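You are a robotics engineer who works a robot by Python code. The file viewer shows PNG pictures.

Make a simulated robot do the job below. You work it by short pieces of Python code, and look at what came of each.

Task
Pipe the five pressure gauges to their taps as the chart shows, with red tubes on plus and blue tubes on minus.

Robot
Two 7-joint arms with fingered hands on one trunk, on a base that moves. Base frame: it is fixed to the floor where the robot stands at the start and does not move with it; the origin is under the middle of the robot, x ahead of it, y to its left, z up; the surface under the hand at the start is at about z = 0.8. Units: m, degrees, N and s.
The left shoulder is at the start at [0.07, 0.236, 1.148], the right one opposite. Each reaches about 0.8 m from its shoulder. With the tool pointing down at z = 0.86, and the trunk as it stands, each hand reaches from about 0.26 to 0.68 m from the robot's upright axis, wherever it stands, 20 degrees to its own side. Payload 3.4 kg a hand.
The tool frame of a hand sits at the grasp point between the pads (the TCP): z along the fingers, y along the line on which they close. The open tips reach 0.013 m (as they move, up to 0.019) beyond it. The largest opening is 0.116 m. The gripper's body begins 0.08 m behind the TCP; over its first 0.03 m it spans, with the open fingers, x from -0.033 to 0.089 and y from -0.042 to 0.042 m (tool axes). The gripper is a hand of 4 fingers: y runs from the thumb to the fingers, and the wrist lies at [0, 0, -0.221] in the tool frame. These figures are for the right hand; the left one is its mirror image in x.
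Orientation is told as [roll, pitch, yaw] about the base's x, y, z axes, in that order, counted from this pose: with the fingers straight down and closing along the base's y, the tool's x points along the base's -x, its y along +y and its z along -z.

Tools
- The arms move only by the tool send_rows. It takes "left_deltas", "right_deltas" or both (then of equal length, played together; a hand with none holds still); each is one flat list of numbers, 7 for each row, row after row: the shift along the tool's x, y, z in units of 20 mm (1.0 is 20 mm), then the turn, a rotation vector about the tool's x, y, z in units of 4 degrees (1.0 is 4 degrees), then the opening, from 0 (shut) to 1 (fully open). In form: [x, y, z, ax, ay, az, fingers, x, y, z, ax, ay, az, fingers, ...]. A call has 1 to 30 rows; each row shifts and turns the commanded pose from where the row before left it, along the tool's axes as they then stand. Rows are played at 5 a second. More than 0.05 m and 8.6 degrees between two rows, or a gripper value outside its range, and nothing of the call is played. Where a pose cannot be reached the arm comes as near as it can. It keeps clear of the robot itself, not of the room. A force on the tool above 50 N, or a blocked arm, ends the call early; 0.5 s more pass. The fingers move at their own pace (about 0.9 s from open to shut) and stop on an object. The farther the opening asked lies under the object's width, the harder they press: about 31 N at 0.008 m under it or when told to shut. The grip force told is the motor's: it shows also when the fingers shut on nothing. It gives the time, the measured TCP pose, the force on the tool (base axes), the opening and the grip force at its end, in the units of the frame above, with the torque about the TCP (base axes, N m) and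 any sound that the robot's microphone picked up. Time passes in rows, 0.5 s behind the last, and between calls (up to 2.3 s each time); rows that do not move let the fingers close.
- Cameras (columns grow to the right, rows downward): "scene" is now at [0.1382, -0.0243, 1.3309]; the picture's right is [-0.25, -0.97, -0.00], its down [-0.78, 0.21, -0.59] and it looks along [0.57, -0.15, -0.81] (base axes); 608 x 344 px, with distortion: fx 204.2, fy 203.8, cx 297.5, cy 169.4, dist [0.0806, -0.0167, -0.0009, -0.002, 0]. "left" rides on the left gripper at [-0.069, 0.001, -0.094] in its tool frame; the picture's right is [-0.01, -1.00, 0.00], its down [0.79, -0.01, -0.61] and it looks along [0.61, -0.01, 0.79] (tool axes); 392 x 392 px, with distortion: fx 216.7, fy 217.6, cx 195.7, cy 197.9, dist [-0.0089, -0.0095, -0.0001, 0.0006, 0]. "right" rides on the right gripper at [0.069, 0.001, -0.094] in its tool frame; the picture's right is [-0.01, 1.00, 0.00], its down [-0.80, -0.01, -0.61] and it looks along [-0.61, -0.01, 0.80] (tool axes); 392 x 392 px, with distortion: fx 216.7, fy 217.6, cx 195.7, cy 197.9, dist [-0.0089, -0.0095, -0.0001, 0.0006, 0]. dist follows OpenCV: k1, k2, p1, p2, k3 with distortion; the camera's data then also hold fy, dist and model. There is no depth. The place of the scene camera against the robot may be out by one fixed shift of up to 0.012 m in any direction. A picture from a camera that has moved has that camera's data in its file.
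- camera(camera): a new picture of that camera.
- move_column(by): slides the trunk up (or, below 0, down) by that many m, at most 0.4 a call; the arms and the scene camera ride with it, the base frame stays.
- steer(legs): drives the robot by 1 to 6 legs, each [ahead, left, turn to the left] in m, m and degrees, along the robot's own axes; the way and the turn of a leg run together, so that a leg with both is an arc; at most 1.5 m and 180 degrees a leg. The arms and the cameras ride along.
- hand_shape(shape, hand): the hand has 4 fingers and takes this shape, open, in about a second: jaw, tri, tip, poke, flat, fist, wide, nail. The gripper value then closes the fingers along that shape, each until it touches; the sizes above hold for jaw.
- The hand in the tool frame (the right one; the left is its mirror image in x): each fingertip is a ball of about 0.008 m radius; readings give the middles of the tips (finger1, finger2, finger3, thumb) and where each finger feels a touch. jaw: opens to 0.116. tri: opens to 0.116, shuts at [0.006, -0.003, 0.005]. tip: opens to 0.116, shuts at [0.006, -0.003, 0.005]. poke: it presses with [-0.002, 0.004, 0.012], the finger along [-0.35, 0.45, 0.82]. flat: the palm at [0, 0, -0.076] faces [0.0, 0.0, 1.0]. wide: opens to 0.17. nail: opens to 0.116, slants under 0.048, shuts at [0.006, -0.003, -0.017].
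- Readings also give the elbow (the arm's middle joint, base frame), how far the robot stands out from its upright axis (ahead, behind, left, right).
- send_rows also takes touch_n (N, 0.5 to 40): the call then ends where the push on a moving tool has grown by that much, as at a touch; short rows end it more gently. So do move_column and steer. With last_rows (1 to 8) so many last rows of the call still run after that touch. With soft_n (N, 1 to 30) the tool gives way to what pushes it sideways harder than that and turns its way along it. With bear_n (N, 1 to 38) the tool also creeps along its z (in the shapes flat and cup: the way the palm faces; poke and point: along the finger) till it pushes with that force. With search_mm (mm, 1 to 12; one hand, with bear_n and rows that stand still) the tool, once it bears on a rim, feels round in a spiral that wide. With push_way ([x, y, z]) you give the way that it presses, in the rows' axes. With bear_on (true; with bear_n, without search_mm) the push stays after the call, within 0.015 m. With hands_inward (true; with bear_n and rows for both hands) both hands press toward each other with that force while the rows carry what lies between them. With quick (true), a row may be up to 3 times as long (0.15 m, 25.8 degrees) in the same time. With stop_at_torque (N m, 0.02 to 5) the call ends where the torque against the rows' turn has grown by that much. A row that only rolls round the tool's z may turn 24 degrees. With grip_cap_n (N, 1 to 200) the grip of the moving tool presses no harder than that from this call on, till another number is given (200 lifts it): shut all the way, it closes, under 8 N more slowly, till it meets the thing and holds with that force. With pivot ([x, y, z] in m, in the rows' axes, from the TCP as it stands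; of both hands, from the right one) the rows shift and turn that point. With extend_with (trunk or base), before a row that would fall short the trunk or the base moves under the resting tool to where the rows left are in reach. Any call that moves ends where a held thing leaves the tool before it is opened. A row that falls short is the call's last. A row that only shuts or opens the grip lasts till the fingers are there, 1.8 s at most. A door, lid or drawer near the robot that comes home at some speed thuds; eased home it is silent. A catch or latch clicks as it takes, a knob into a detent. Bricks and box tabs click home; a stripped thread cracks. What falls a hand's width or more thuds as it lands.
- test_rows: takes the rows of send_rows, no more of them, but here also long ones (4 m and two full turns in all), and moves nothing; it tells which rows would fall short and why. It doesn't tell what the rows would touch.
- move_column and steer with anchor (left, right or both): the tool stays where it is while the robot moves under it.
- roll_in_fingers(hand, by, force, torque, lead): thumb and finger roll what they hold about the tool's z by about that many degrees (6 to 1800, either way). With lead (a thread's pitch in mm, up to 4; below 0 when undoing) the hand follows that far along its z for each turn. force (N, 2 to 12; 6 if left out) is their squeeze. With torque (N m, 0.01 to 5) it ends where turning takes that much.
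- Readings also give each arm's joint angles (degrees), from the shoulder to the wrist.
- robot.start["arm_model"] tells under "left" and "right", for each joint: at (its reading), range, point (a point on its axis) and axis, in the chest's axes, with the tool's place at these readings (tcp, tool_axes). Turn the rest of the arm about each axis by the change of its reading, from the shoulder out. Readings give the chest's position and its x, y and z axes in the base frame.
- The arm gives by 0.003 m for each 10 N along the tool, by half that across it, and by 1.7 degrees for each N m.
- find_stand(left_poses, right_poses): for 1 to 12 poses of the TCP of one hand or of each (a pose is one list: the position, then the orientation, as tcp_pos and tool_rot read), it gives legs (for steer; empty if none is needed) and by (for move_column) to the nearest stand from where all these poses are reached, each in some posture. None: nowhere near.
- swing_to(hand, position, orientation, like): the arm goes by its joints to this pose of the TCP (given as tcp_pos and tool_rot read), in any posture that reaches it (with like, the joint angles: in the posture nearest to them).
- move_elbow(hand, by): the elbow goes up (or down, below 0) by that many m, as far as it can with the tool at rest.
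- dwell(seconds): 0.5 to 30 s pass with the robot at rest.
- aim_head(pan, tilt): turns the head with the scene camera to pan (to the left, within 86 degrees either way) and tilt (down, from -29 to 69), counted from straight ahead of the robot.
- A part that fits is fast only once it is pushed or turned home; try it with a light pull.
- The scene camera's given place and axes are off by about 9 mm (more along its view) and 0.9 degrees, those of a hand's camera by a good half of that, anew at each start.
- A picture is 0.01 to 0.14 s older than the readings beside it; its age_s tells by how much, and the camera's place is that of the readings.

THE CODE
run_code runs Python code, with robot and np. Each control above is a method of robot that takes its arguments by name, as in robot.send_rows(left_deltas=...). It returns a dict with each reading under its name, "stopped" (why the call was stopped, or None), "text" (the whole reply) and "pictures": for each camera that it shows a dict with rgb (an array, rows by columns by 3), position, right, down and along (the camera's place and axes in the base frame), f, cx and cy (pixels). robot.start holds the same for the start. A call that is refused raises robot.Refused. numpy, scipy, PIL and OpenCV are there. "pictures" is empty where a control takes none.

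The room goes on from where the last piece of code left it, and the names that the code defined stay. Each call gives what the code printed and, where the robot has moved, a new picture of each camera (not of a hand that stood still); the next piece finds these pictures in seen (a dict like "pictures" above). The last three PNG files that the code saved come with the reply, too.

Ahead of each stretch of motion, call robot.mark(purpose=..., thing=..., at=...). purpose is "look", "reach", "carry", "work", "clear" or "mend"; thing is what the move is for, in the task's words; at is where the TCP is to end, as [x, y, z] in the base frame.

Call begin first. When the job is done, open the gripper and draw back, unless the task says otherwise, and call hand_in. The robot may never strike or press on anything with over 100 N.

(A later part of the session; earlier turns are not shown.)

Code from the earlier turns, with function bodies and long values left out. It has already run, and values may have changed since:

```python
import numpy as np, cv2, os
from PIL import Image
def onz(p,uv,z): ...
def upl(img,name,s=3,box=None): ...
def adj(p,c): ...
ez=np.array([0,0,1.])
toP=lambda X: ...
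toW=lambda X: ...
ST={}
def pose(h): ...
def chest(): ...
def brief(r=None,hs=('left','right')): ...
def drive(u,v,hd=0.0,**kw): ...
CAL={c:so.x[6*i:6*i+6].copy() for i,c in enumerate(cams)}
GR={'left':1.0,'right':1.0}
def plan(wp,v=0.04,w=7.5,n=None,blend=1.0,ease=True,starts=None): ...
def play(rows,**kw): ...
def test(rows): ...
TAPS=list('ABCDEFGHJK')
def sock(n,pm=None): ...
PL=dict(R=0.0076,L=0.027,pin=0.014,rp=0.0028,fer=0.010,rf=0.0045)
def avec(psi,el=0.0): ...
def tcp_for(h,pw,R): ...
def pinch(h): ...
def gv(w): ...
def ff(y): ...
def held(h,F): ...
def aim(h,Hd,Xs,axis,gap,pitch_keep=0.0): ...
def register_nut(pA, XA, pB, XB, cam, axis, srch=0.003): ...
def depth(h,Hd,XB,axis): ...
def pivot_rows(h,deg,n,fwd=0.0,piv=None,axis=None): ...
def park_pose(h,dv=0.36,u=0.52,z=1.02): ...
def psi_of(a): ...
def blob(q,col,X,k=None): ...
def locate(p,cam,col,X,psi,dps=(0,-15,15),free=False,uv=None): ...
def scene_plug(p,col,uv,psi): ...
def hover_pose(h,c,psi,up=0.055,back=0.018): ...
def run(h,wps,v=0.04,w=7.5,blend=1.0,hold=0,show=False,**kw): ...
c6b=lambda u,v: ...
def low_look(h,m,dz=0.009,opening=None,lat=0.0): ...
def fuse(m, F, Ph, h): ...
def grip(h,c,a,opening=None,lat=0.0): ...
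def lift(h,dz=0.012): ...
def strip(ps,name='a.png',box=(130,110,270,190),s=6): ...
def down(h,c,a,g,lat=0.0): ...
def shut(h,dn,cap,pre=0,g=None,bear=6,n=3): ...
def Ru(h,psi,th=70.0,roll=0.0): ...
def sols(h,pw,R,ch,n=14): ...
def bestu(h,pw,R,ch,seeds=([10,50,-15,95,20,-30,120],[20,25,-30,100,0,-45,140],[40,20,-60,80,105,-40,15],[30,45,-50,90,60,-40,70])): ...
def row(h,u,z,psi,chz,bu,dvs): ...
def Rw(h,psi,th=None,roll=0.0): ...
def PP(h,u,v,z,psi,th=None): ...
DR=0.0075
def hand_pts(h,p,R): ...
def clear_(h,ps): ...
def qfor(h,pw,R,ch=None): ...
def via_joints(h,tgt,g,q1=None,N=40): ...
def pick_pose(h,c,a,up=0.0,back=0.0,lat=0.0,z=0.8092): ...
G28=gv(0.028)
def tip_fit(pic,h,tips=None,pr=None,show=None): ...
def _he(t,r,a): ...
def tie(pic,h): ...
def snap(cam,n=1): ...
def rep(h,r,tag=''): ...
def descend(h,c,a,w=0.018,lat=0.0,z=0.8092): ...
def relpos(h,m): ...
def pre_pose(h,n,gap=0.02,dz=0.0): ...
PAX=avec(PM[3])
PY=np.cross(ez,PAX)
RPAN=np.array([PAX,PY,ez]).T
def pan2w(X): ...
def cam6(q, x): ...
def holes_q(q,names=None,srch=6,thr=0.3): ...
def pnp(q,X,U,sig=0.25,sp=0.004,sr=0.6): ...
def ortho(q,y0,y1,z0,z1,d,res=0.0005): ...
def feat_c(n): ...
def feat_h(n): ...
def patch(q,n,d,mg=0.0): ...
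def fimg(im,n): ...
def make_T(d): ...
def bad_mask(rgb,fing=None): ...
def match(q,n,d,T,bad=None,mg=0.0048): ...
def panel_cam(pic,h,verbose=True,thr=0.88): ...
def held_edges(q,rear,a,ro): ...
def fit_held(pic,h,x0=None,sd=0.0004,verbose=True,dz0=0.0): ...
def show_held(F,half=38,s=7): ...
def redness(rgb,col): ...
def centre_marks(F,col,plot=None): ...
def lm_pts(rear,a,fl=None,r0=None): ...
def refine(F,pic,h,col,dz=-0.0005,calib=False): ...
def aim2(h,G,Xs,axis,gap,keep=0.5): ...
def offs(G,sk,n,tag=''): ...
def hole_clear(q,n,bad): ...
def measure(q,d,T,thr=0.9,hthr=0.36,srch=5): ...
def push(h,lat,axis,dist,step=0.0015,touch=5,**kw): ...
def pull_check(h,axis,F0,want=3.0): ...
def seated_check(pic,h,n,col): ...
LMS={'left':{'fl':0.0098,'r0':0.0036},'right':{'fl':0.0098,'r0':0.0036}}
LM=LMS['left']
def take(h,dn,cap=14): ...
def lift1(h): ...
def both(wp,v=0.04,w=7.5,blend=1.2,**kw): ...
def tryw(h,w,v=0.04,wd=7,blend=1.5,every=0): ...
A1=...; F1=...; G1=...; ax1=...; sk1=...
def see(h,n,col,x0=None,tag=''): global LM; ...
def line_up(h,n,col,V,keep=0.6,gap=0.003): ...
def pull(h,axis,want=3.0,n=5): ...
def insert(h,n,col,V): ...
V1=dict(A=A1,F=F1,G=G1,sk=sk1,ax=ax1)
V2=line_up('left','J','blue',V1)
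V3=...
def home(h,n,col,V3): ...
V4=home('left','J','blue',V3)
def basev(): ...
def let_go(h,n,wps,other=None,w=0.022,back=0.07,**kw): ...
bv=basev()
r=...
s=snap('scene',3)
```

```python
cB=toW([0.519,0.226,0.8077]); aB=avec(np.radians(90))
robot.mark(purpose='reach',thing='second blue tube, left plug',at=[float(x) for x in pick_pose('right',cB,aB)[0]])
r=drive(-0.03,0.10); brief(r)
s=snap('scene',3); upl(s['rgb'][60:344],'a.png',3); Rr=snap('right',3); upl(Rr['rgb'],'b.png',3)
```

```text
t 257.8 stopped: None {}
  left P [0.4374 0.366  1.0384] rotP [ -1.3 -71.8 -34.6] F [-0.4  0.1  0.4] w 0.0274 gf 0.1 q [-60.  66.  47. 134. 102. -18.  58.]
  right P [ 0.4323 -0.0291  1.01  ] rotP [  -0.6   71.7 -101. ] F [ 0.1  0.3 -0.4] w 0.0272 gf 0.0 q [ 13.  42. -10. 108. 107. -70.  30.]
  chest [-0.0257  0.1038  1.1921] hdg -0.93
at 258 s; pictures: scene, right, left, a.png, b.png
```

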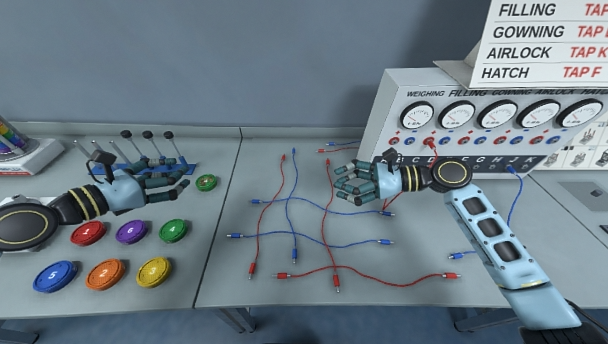

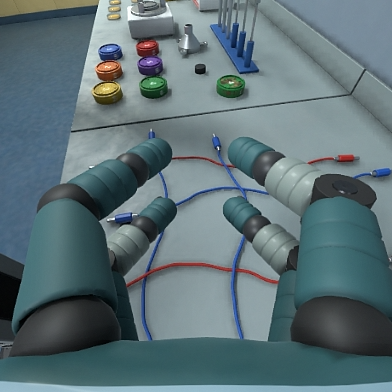

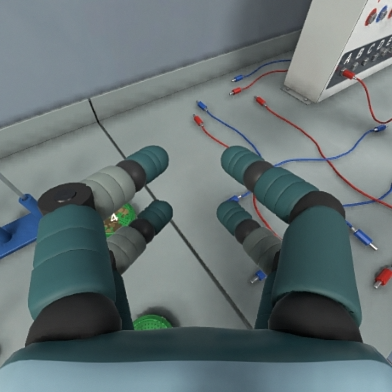

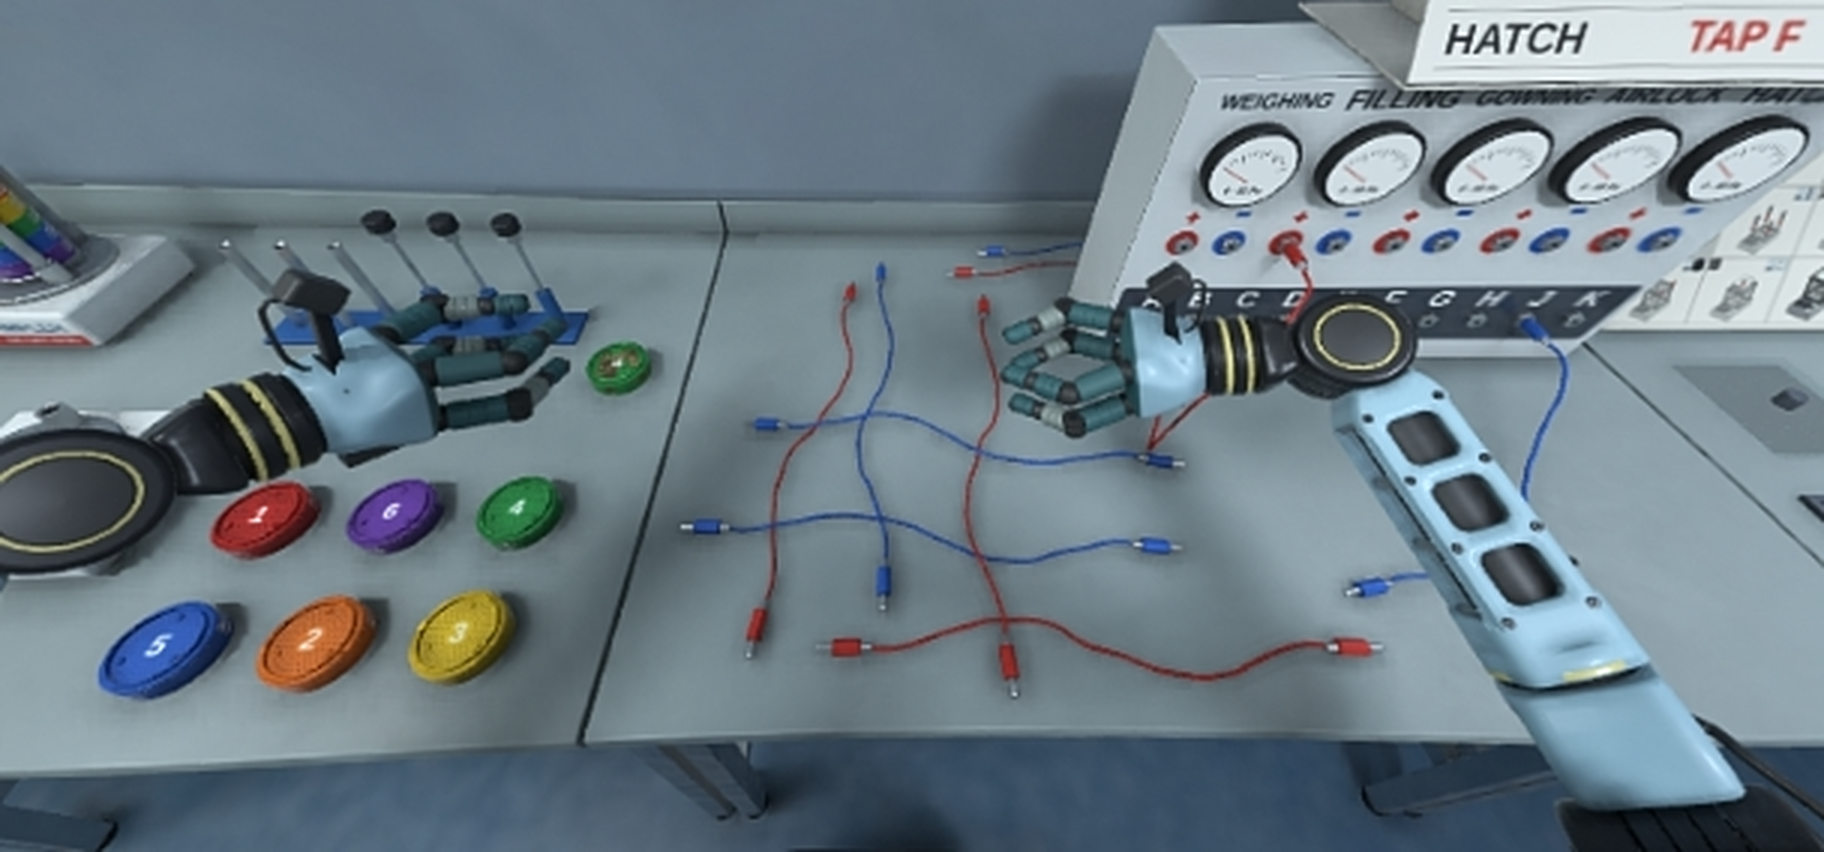

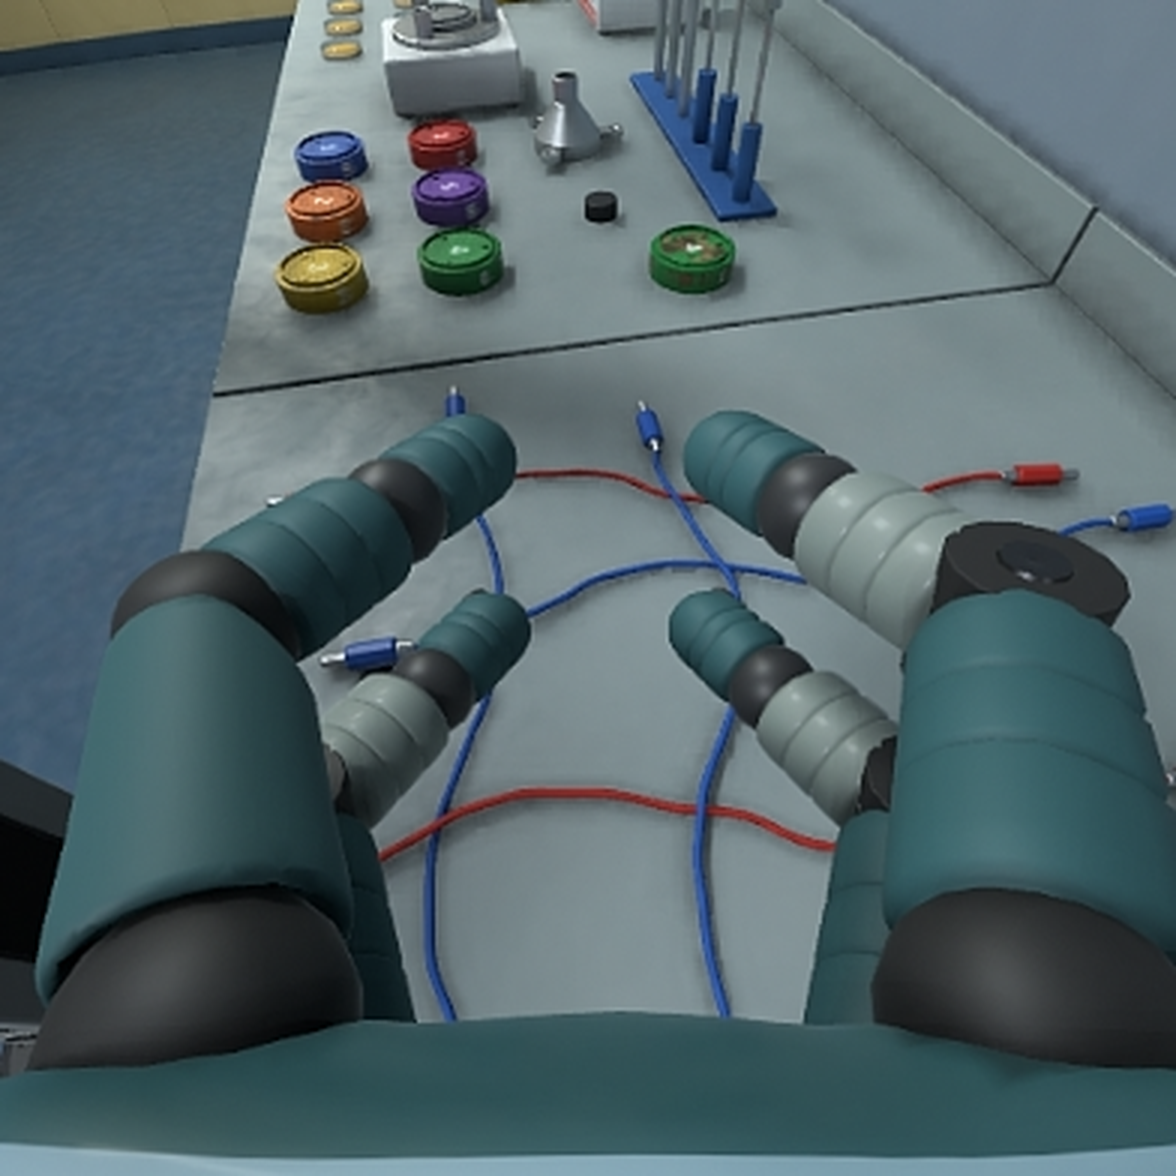

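```python
def hover(h,m,via=(),other=None,up=0.026,back=0.035):
    w=[(*x,G28) for x in via]+[(*pick_pose(h,m[0],m[1],up,back),G28)]; wp={h:w}
    if other: wp.update(other)
    return both(wp)
def grab(h,col,m,dps=(0,-10,10)):
    global LM
    H=snap(h,3); m,i1=locate(H,h,col,m[0],psi_of(m[1]),dps=dps)
    dn=descend(h,m[0],m[1],w=0.019)
    P1=snap(h,2); m1,i2=locate(P1,h,col,m[0],psi_of(m[1]),dps=(0,)); relpos(h,m1); a=m1[1]; d=pinch(h)-(m1[0]-a*PL['L']/2)
    Image.fromarray(np.hstack([i1,i2])).save('a.png')
    if abs(d@np.cross(ez,a))>0.002 or not 0.005<d@a<0.0098 or abs(pose(h)[1][:,1]@a)>0.1 or ST[h+'_finger_force']>1: print('  OFF CENTRE'); return None,m1,dn
    r=take(h,dn); r=lift1(h); P4=snap(h,2); LM=LMS[h]; G=refine(fit_held(P4,h),P4,h,col); strip([P1,P4],'b.png',box=(135,130,265,260),s=4)
    return G,m1,dn
m,i=locate(Rr,'right','blue',cB,90); Image.fromarray(i).save('c.png')
r=hover('right',m,via=[pick_pose('right',m[0],m[1],0.08,0.12)]); brief(r,['right'])
G,m1,dn=grab('right','blue',m)
```

```text
plug [0.5156 0.2235 0.8077] psi 88.9 el -0.0 roll 0.6 rms 0.08 fr 0.68 blob off 2 px
t 260.1 stopped: None {"right joints allow a turn about the tool's z of": [170.0, -170.0]}
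  right P [0.5171 0.1865 0.8532] rotP [  0.5  72.1 -90.6] F [-0.5  0.6  0.7] w 0.0272 gf 0.0 q [ 40.   1. -33.  46.  96. -66.  -2.]
  chest [-0.0253  0.1047  1.1934] hdg -0.93
  plug [0.5176 0.2221 0.8077] psi 88.7 el -0.0 roll -11.5 rms 0.09 fr 0.83 blob off 2 px
  down: pinch [0.5156 0.2156 0.8108] F [ 0.3  0.1 -0.2] None None 4 rows
  plug [0.5158 0.2219 0.8076] psi 88.7 el -0.0 roll -1.2 rms 0.11 fr 0.79 blob off 4 px
  pinch from rear: along 0.0062 lat 0.0000 up 0.0032  yaw off -0.2
  shut pinch [0.5161 0.215  0.8066] F [0.5 0.  2.3] gf 13.7 w 0.0014 tips [[0.0192, 0.0071, 0.0045], [-0.0188, 0.0115, 0.0044], [-0.0198, -0.0117, 0.0044], [0.019, -0.0045, 0.0036]] touch [None, [-0.0189, 0.0086, 0.0048], [-0.0194, -0.0062, 0.0042], None] None None
  lift pinch [0.5171 0.2143 0.8196] F [-0.3  0.4  0. ] gf 21.8 w 0.0014 tips [[0.0193, 0.0057, 0.0044], [-0.0188, 0.0115, 0.0044], [-0.0194, -0.0102, 0.004], [0.0187, -0.0025, 0.0026]] touch [None, [-0.0193, 0.0072, 0.0035], [-0.019, -0.0062, 0.0038], None] None None
  held: dr 0.0054 lat -0.0005 dz -0.0000 yaw 0.8 el -2.3 roll -2.0 tipT [-0.0098  0.      0.037 ] res [-0.02, -0.11, 0.08, -0.26, -0.12, -0.09, -0.05, 1.09]
  refined: dr 0.0052 el 0.2 tipT [-0.0087  0.      0.0369] res [-0.   -0.01  0.01]
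at 265 s; pictures: scene, right, c.png, a.png, b.png
```

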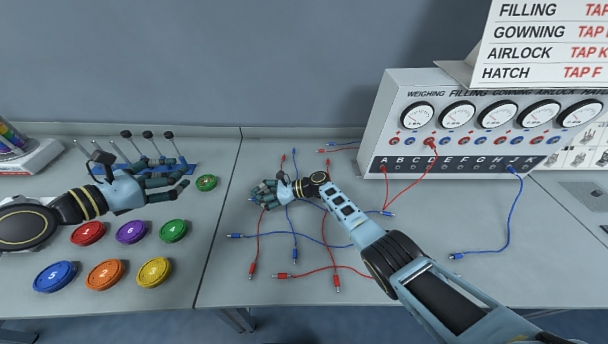

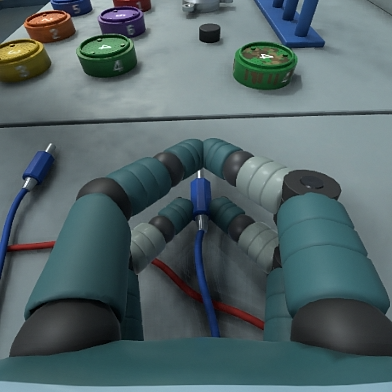

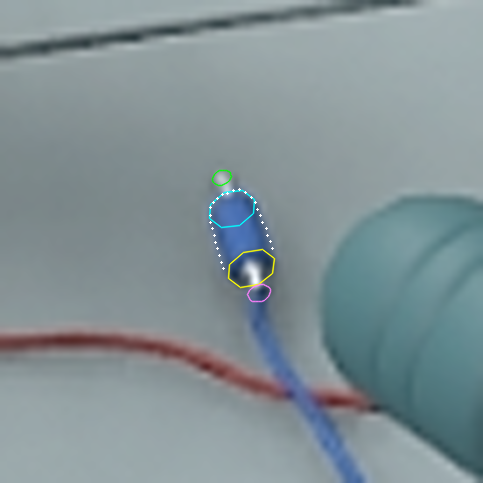

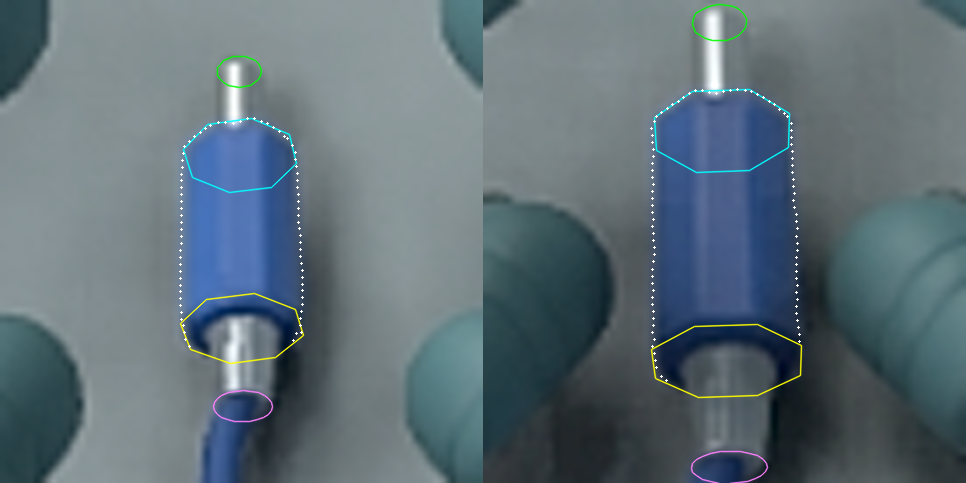

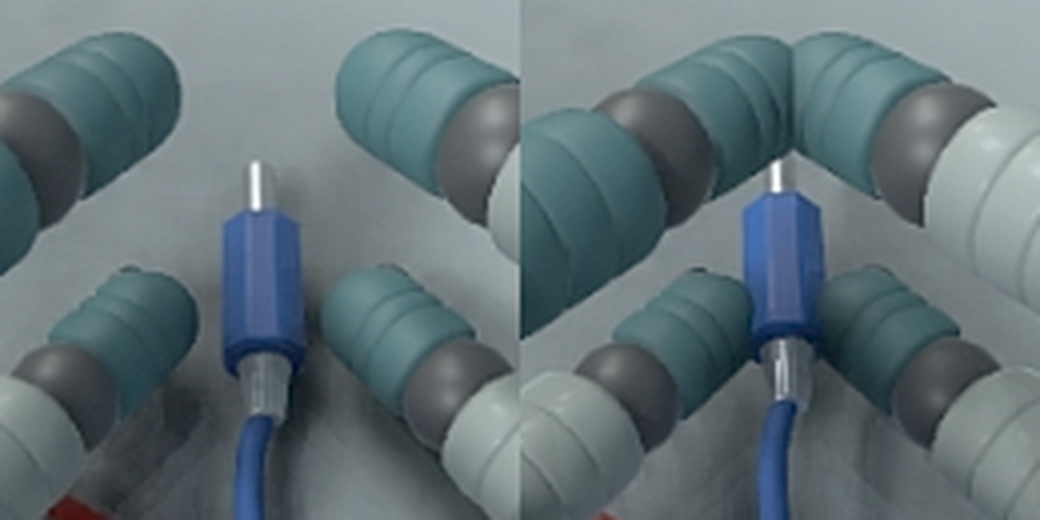

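```python
robot.mark(purpose='carry',thing='blue tube to tap G',at=[float(x) for x in pre_pose('right','G',-0.014)[0]])
w=[(*PP('right',0.49,0.18,0.93,85),0),(*PP('right',0.42,0.07,1.08,70),0),(*PP('right',0.39,-0.055,1.14,55),0)]
rows=tryw('right',w); assert 'every row' in test(rows)['text']
r=play(rows); rep('right',r); s1=snap('scene',2)
r=drive(-0.03,-0.38); rep('right',r); brief(r)
s2=snap('scene',2); upl(np.vstack([s1['rgb'][60:344],s2['rgb'][60:344]]),'a.png',3)
```

```text
14 rows; end q [  0.  57.  18. 140.  97. -55.  76.] max e 0.000 | every row is in reach
   pinch [ 0.3907 -0.056   1.1412] F [ 0.4 -0.1 -0.3] gf 22.0 w 0.0013 tips [[0.0193, 0.0057, 0.0044], [-0.0188, 0.0115, 0.0044], [-0.0194, -0.0102, 0.004], [0.0187, -0.0025, 0.0026]] touch [None, [-0.0189, 0.0076, 0.0046], [-0.0189, -0.0049, 0.0042], None] None None
   pinch [ 0.391  -0.5287  1.139 ] F [-0.8 -0.5 -0.1] gf 21.4 w 0.0013 tips [[0.0193, 0.0057, 0.0044], [-0.0188, 0.0115, 0.0044], [-0.0194, -0.0102, 0.004], [0.0187, -0.0025, 0.0026]] touch [None, [-0.0194, 0.0081, 0.0049], [-0.0201, -0.0058, 0.0043], None] None None
t 272.4 stopped: None {'right_touch': [None, [-0.0194, 0.0081, 0.0049], [-0.0201, -0.0058, 0.0043], None]}
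  left P [ 0.4295 -0.105   1.0402] rotP [ -0.6 -71.8 -34.1] F [ 0.1 -0.5 -2. ] w 0.0274 gf 0.1 q [-60.  66.  47. 134. 102. -18.  58.]
  right P [ 0.392  -0.5275  1.1585] rotP [  -1.6   72.1 -125.6] F [-0.8 -0.5 -0.1] w 0.0013 gf 21.4 q [  7.  45.  16. 140.  90. -67.  78.]
  chest [-0.0305 -0.3775  1.1939] hdg 0.07
at 273 s; pictures: scene, right, left, a.png
```

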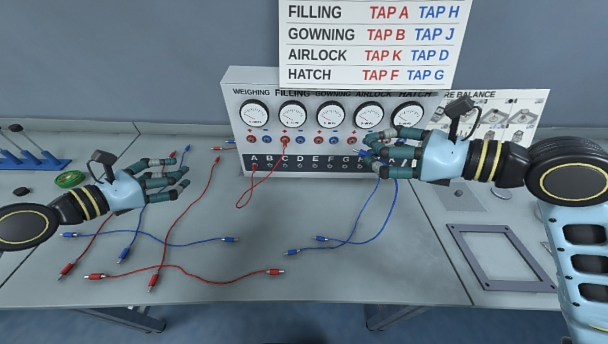

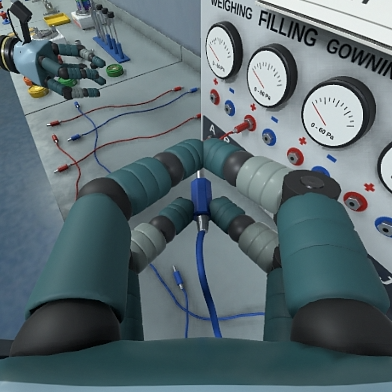

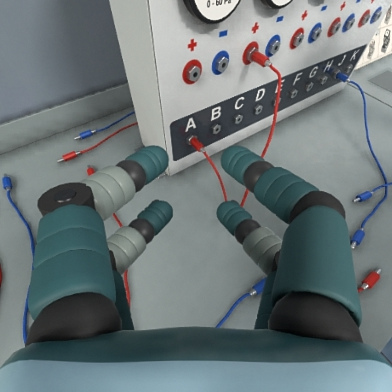

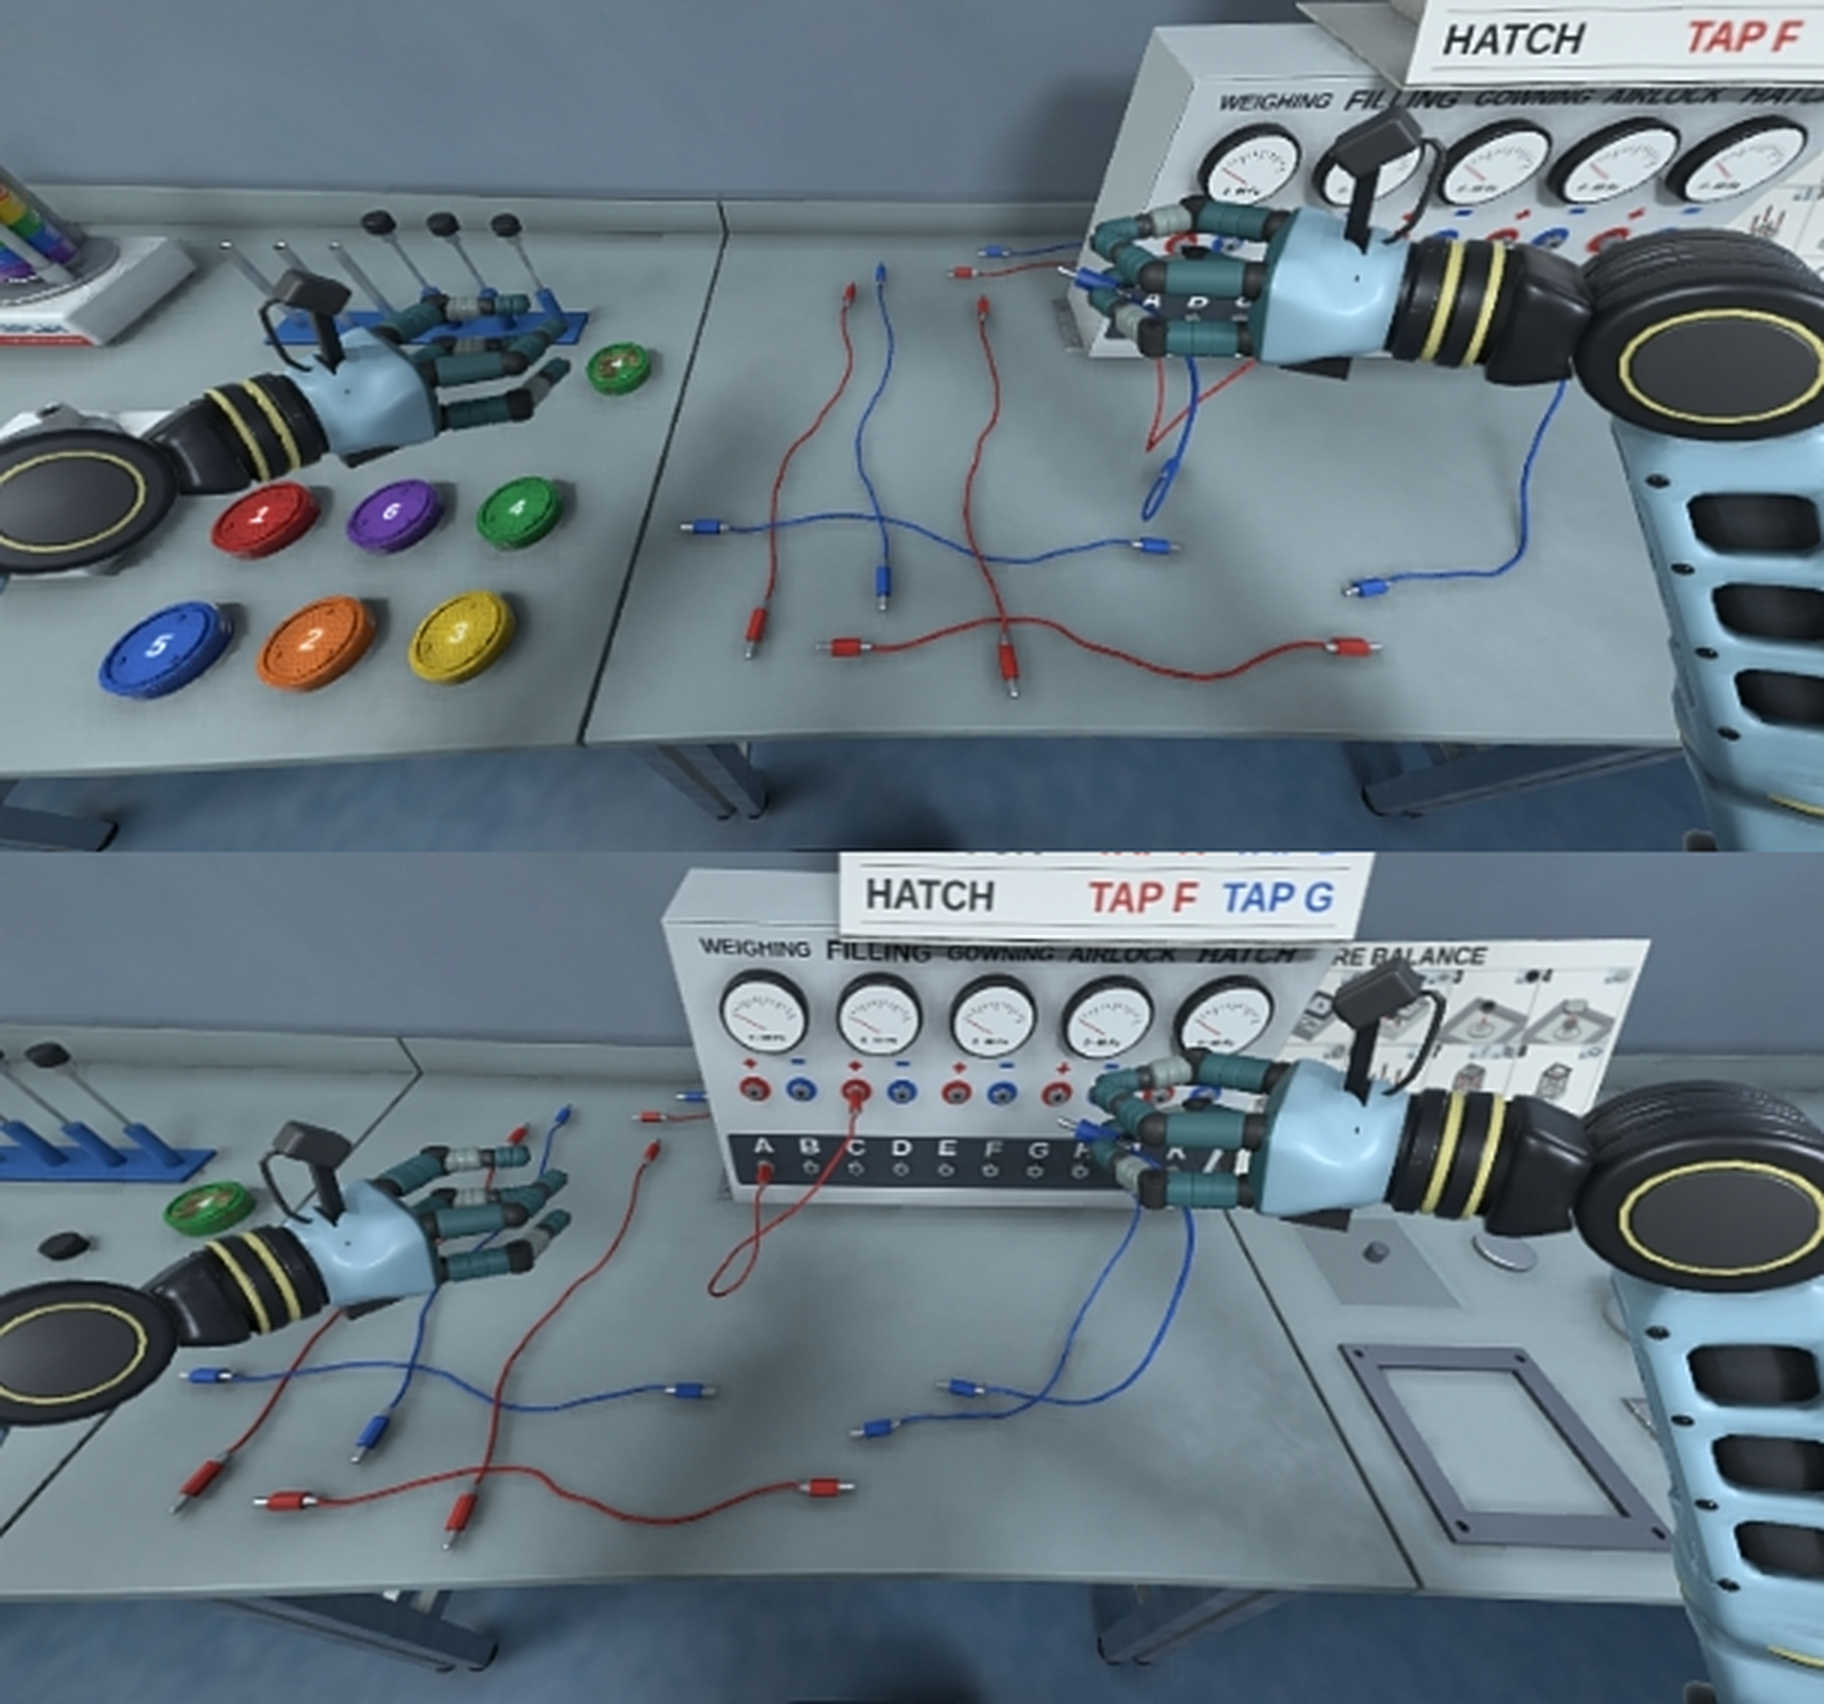

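```python
def pre_pose(h,n,gap=0.018,dz=0.0,dr=None):
    R=Rw(h,0.0); return tcp_for(h,sock(n)+toW([-(PL['L']+PL['pin']-(dr or DR))-gap,0,dz]),R),R
w=[(*PP('right',0.47,-0.57,0.98,22),0),(*PP('right',0.535,-0.566,0.89,3),0),(*pre_pose('right','G',0.018,-0.001,G['dr']),0)]
rows=tryw('right',w); assert 'every row' in test(rows)['text']
r=play(rows); rep('right',r); brief(r,['right'])
V1=see('right','G','blue'); upl(V1['A']['rgb'],'a.png',2); Image.fromarray(show_held(V1['G'])).save('b.png')
```

```text
11 rows; end q [ -1.  -0.  -8. 104. -15. -32. 104.] max e 0.002 | every row is in reach
   pinch [ 0.5707 -0.562   0.8758] F [ 0.6 -0.6  1.2] gf 22.1 w 0.0013 tips [[0.0193, 0.0057, 0.0044], [-0.0188, 0.0115, 0.0044], [-0.0193, -0.01, 0.0031], [0.0187, -0.0025, 0.0026]] touch [None, [-0.0187, 0.0074, 0.0036], [-0.0191, -0.0045, 0.0038], None] None None
t 276.2 stopped: None {'right_touch': [None, [-0.0187, 0.0074, 0.0036], [-0.0191, -0.0045, 0.0038], None], "right joints allow a turn about the tool's z of": [10.0, -360.0]}
  right P [ 0.5722 -0.562   0.8953] rotP [   0.5   72.  -179.3] F [ 0.6 -0.6  1.2] w 0.0013 gf 22.1 q [ -2.  -7.  -3. 105. -10. -31.  92.]
  chest [-0.03   -0.3725  1.1938] hdg 0.07
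  refined: dr 0.0054 el 2.1 tipT [-0.0079  0.0004  0.0364] res [-0.02  0.16 -0.04]
  panel fit [ 0.0013 -0.     -0.0012 -0.      0.002  -0.0026] {'tE': [-0.1, -0.0], 'tF': [-0.0, -0.0], 'tG': [-0.1, -0.1], 'tH': [-0.0, -0.1], 'tJ': [-0.0, 0.2], 'hE': [0.3, 0.0], 'hF': [0.3, 0.0], 'hH': [0.1, 0.0]}
   tip from mouth: depth -17.9 left 2.0 up -0.4 mm; yaw 1.3 el 2.1
at 276 s; pictures: scene, right, a.png, b.png
```

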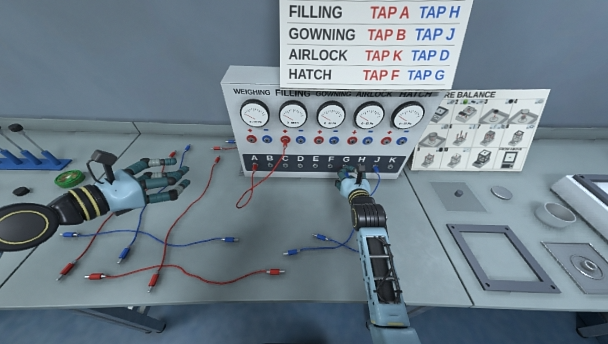

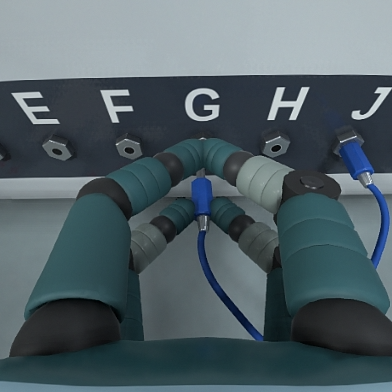

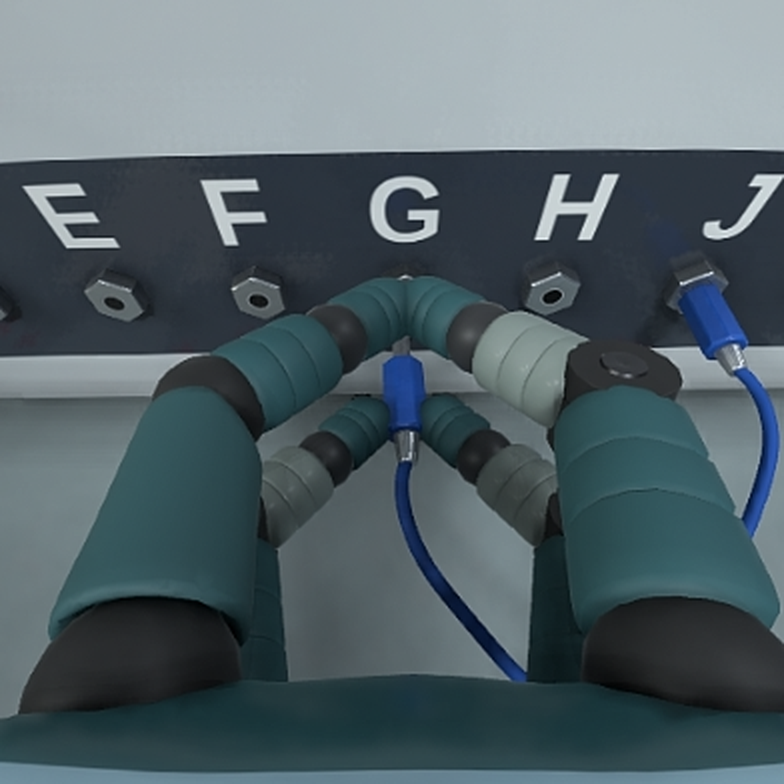

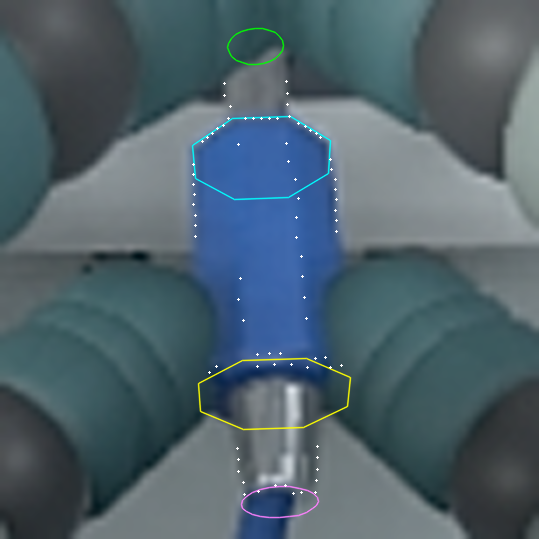

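```python
def enter(h,n,col,V,touch=7):
    d=V['d']; robot.mark(purpose='work',thing='%s tube plug into %s'%(col,('tap '+n) if n in TAPS else 'gauge port '+n),at=[float(x) for x in pre_pose(h,n,-0.014)[0]])
    lat=-(PY*d[1]+ez*d[2]); r=push(h,lat,V['ax'],-d[0]+0.0065,touch=touch); return see(h,n,col,V['F']['x'],'entered')
def plug_in(h,n,col,V1):
    V2=line_up(h,n,col,V1); Vs=[V2]; ok=False
    if np.abs(V2['d'][1:]).max()<0.0025 and V2['nf']>=2:
        V3=enter(h,n,col,V2); Vs.append(V3)
        if V3['d'][0]>0.003:
            V4=home(h,n,col,V3); Vs.append(V4)
            if V4['heard']:
                r=pull(h,V4['ax'],want=1.5); V5=see(h,n,col,V4['F']['x'],'pulled'); Vs.append(V5); ok=V5['d'][0]>0.012
    strip([V['A'] for V in Vs],box=(145,130,255,260),s=4); print('  SEATED' if ok else '  NOT SEATED'); return ok,Vs
ok,Vs=plug_in('right','G','blue',V1)
```

```text
refined: dr 0.0054 el 1.1 tipT [-0.008   0.0005  0.0365] res [-0.01  0.13 -0.04]
  panel fit [ 0.002  -0.0011 -0.0001  0.0016  0.003   0.0016] {'tE': [0.0, 0.1], 'tF': [0.1, 0.0], 'tG': [-0.1, -0.1], 'tH': [0.0, -0.2], 'tJ': [-0.0, 0.1], 'hE': [-0.1, -0.0], 'hF': [1.6, 1.1], 'hH': [-2.0, 1.7]}
  lined tip from mouth: depth -2.9 left 0.5 up -0.1 mm; yaw -0.2 el 1.1
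  push: moved [ 9.2 -1.3  1.7] F [-1.6  0.3  0.1] gf 21.8 None None
  refined: dr 0.0056 el -1.8 tipT [-0.0095  0.      0.0367] res [ 0.01 -0.05  0.01]
  panel fit [ 0.0001 -0.0006 -0.0015  0.0011 -0.0008  0.0012] {'tE': [-0.1, -0.0], 'tF': [0.0, 0.0], 'tH': [-0.0, -0.1], 'tJ': [-0.0, 0.1], 'hE': [0.1, 0.0]}
  entered tip from mouth: depth 4.4 left -0.1 up -1.1 mm; yaw 0.5 el -1.8
  push: moved [11.2  0.  -1.1] F [-12.9   1.8  -2.1] gf 22.2 None snap
  refined: dr 0.0059 el 5.5 tipT [-0.0055 -0.0007  0.0349] res [-0.04  0.29 -0.06]
  panel fit [ 0.0007 -0.0011 -0.0017  0.0025 -0.0018  0.0014] {'tF': [0.0, 0.1], 'tH': [-0.0, -0.0], 'hE': [-0.0, -0.1]}
  pushed tip from mouth: depth 15.9 left 0.5 up 1.9 mm; yaw 1.7 el 5.5
  pull: moved [-2.8  0.8 -0.7] F [ 6.5  1.1 -1.6] None None
  refined: dr 0.0047 el 4.5 tipT [-0.006  -0.0006  0.0364] res [-0.03  0.12 -0.01]
  panel fit [ 0.0018 -0.002  -0.0008  0.0015  0.0016  0.0036] {'tF': [0.0, -0.0], 'tH': [-0.0, -0.0], 'hE': [-0.0, 0.0]}
  pulled tip from mouth: depth 15.5 left 0.4 up 1.4 mm; yaw 1.1 el 4.5
  SEATED
at 284 s; pictures: scene, right, a.png
```

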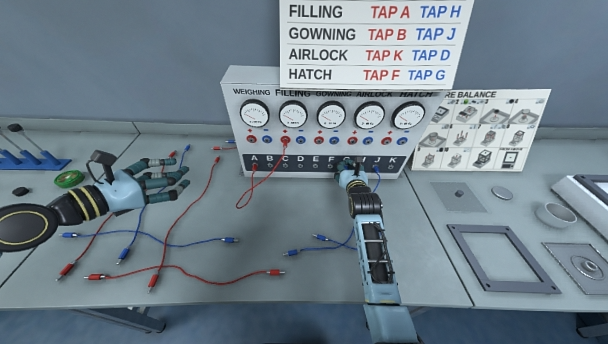

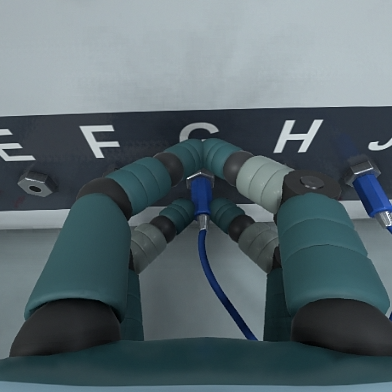

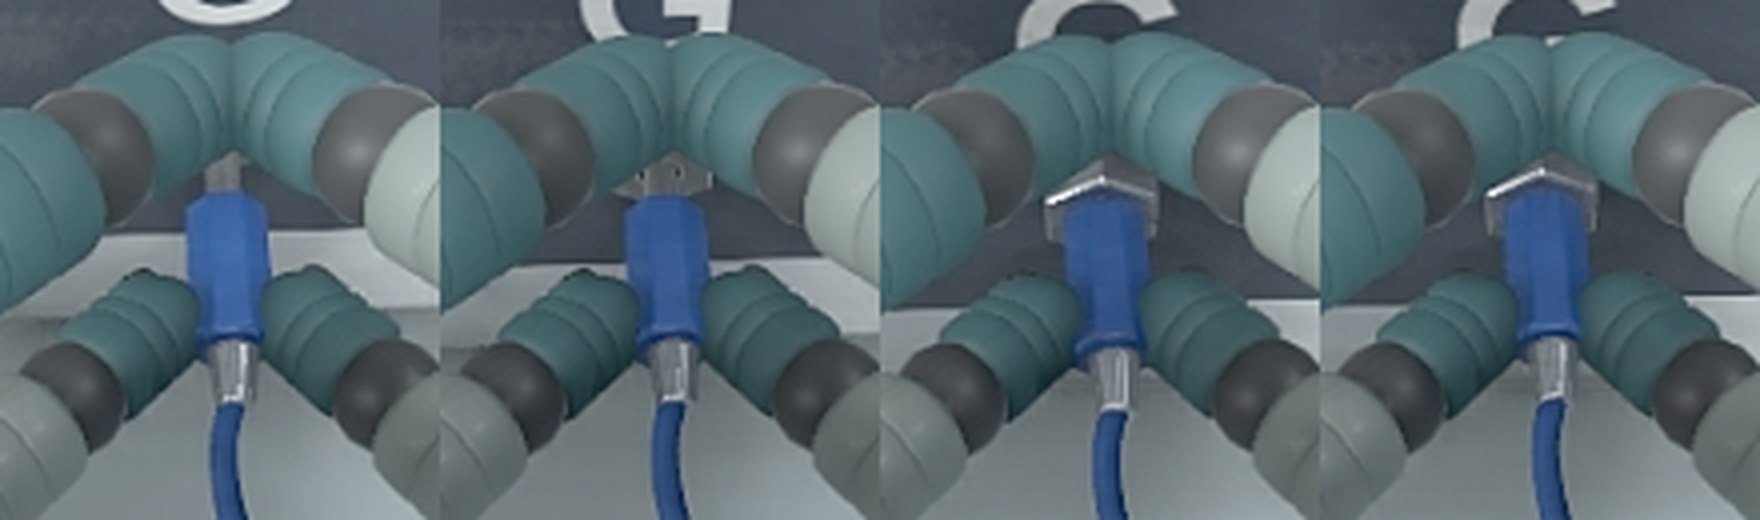

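```python
BIAS={'left':np.array([0,0,0.0003]),'right':np.array([-0.0013,0,0.001])}
def see(h,n,col,x0=None,tag=''):
    global LM
    LM=LMS[h]; A=snap(h,4); F=fit_held(A,h,x0,verbose=False); G=refine(F,A,h,col); b=RPAN@BIAS[h]; R=A['pose'][1]
    G.update(tip=G['tip']+b,tipT=G['tipT']+R.T@b,rear=G['rear']+b,c=G['c']+b)
    sk_,ax_,q_,FF=panel_cam(A,h); d=offs(G,sk_,n,tag)
    return dict(A=A,F=F,G=G,sk=sk_,ax=ax_,d=d,nf=len(FF),q=q_)
def scene_loc(col,uv,psi,s=None):
    s=s or snap('scene',6); q=adj(s,CAL['scene']); m,i=locate(s,'scene',col,onz(q,np.array(uv,float),0.8077),psi,uv=np.array(uv,float)); return m,i
s=snap('scene',8); mG,i1=scene_loc('blue',(319,236),75,s); mJ,i2=scene_loc('blue',(292,252),100,s)
Image.fromarray(np.hstack([i1,i2])).save('a.png')
```

```text
plug [ 0.3841 -0.4576  0.8077] psi 71.9 el -0.0 roll -0.4 rms 0.13 fr 0.71 blob off 0 px
  plug [ 0.3379 -0.3725  0.8077] psi 101.8 el 0.0 roll 0.0 rms 0.06 fr 0.73 blob off 0 px
at 284 s; pictures: a.png
```

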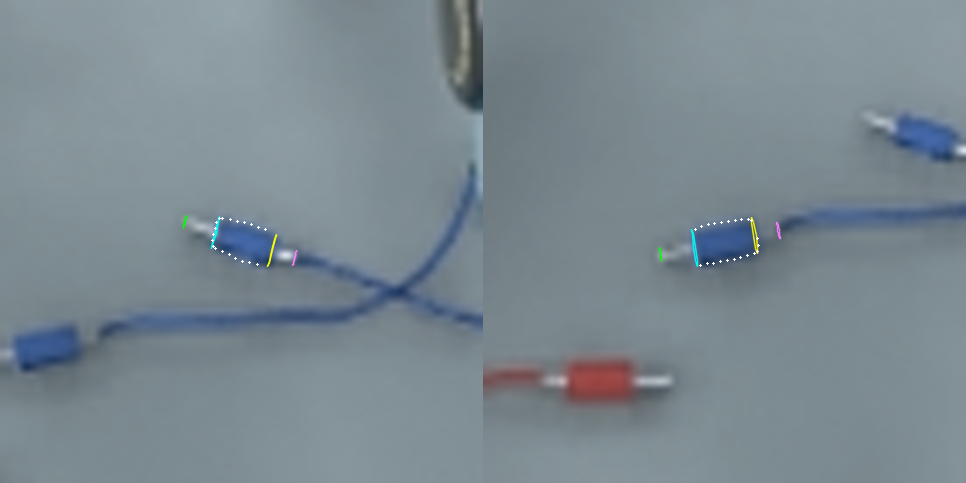

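```python
FWD={'left':0.0,'right':0.0012}
def descend(h,c,a,w=0.019,lat=0.0,z=0.8085):
    tp,Rg=pick_pose(h,c,a,back=-FWD[h],lat=lat,z=z); p,R=pose(h); g=gv(w)
    rows,ps=plan({h:[(tp+[0,0,0.013]+(p-tp)*[0.12,0.12,0],Rg,max(g,GR[h]-0.04)),(tp,Rg,g)]},v=0.017,w=5,blend=0.8)
    r=play(rows); print('  down: pinch',toP(pinch(h)),'F',toP(r[h+'_contact_force']).round(1),r.get(h+'_touch'),r['stopped'],len(rows[h]),'rows')
    return [float(v) for v in Rg.T@np.array([0,0,-1.])]
r=let_go('right','G',[(*pick_pose('right',mG[0],mG[1],0.075,0.09),G28)])
robot.mark(purpose='reach',thing='second plug of the blue tube in tap G',at=[float(x) for x in pick_pose('right',mG[0],mG[1])[0]])
r=hover('right',mG); brief(r,['right'])
G,m1,dn=grab('right','blue',mG)
```

```text
t 291.2 stopped: None {"right joints allow a turn about the tool's z of": [70.0, -360.0]}
  right P [ 0.3724 -0.4958  0.8536] rotP [   0.3   72.1 -107.6] F [-0.8  0.1 -0.5] w 0.0278 gf 0.1 q [ 32.  69. -76. 107. -12.  28. 146.]
  chest [-0.0295 -0.3736  1.1933] hdg 0.06
  plug [ 0.3815 -0.4658  0.8076] psi 71.6 el -0.1 roll -8.6 rms 0.12 fr 0.82 blob off 6 px
  down: pinch [ 0.3797 -0.4688  0.8075] F [-0.2 -0.3  0.8] None None 4 rows
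  plug [ 0.3812 -0.4654  0.8076] psi 71.2 el -0.1 roll -0.8 rms 0.14 fr 0.81 blob off 3 px
  pinch from rear: along 0.0089 lat 0.0003 up -0.0001  yaw off 0.1
  shut pinch [ 0.3794 -0.467   0.8071] F [ 0.5 -0.1  4.9] gf 14.1 w 0.0 tips [[0.019, 0.0057, 0.0064], [-0.0193, 0.0108, 0.0054], [-0.0187, -0.0122, 0.0053], [0.0192, -0.0036, 0.0045]] touch [None, [-0.0182, 0.0077, 0.0062], [-0.0189, -0.0082, 0.0056], None] None None
  lift pinch [ 0.3805 -0.4683  0.82  ] F [-0.4 -0.9 -0.1] gf 21.9 w 0.0 tips [[0.019, 0.0057, 0.0064], [-0.0193, 0.0108, 0.0054], [-0.0183, -0.0117, 0.003], [0.0189, -0.0035, 0.0047]] touch [None, [-0.0185, 0.0059, 0.0047], [-0.0187, -0.0074, 0.0047], None] None None
  held: dr 0.0085 lat 0.0007 dz -0.0001 yaw 0.7 el 0.5 roll -1.6 tipT [-0.0092 -0.0011  0.0336] res [-0.01, -0.02, 0.55, -0.02, -0.41, 0.12, 0.12, 0.36]
  refined: dr 0.0086 el 4.3 tipT [-0.0078 -0.0011  0.0329] res [-0.03  0.08  0.01]
at 296 s; pictures: scene, right, a.png, b.png
```

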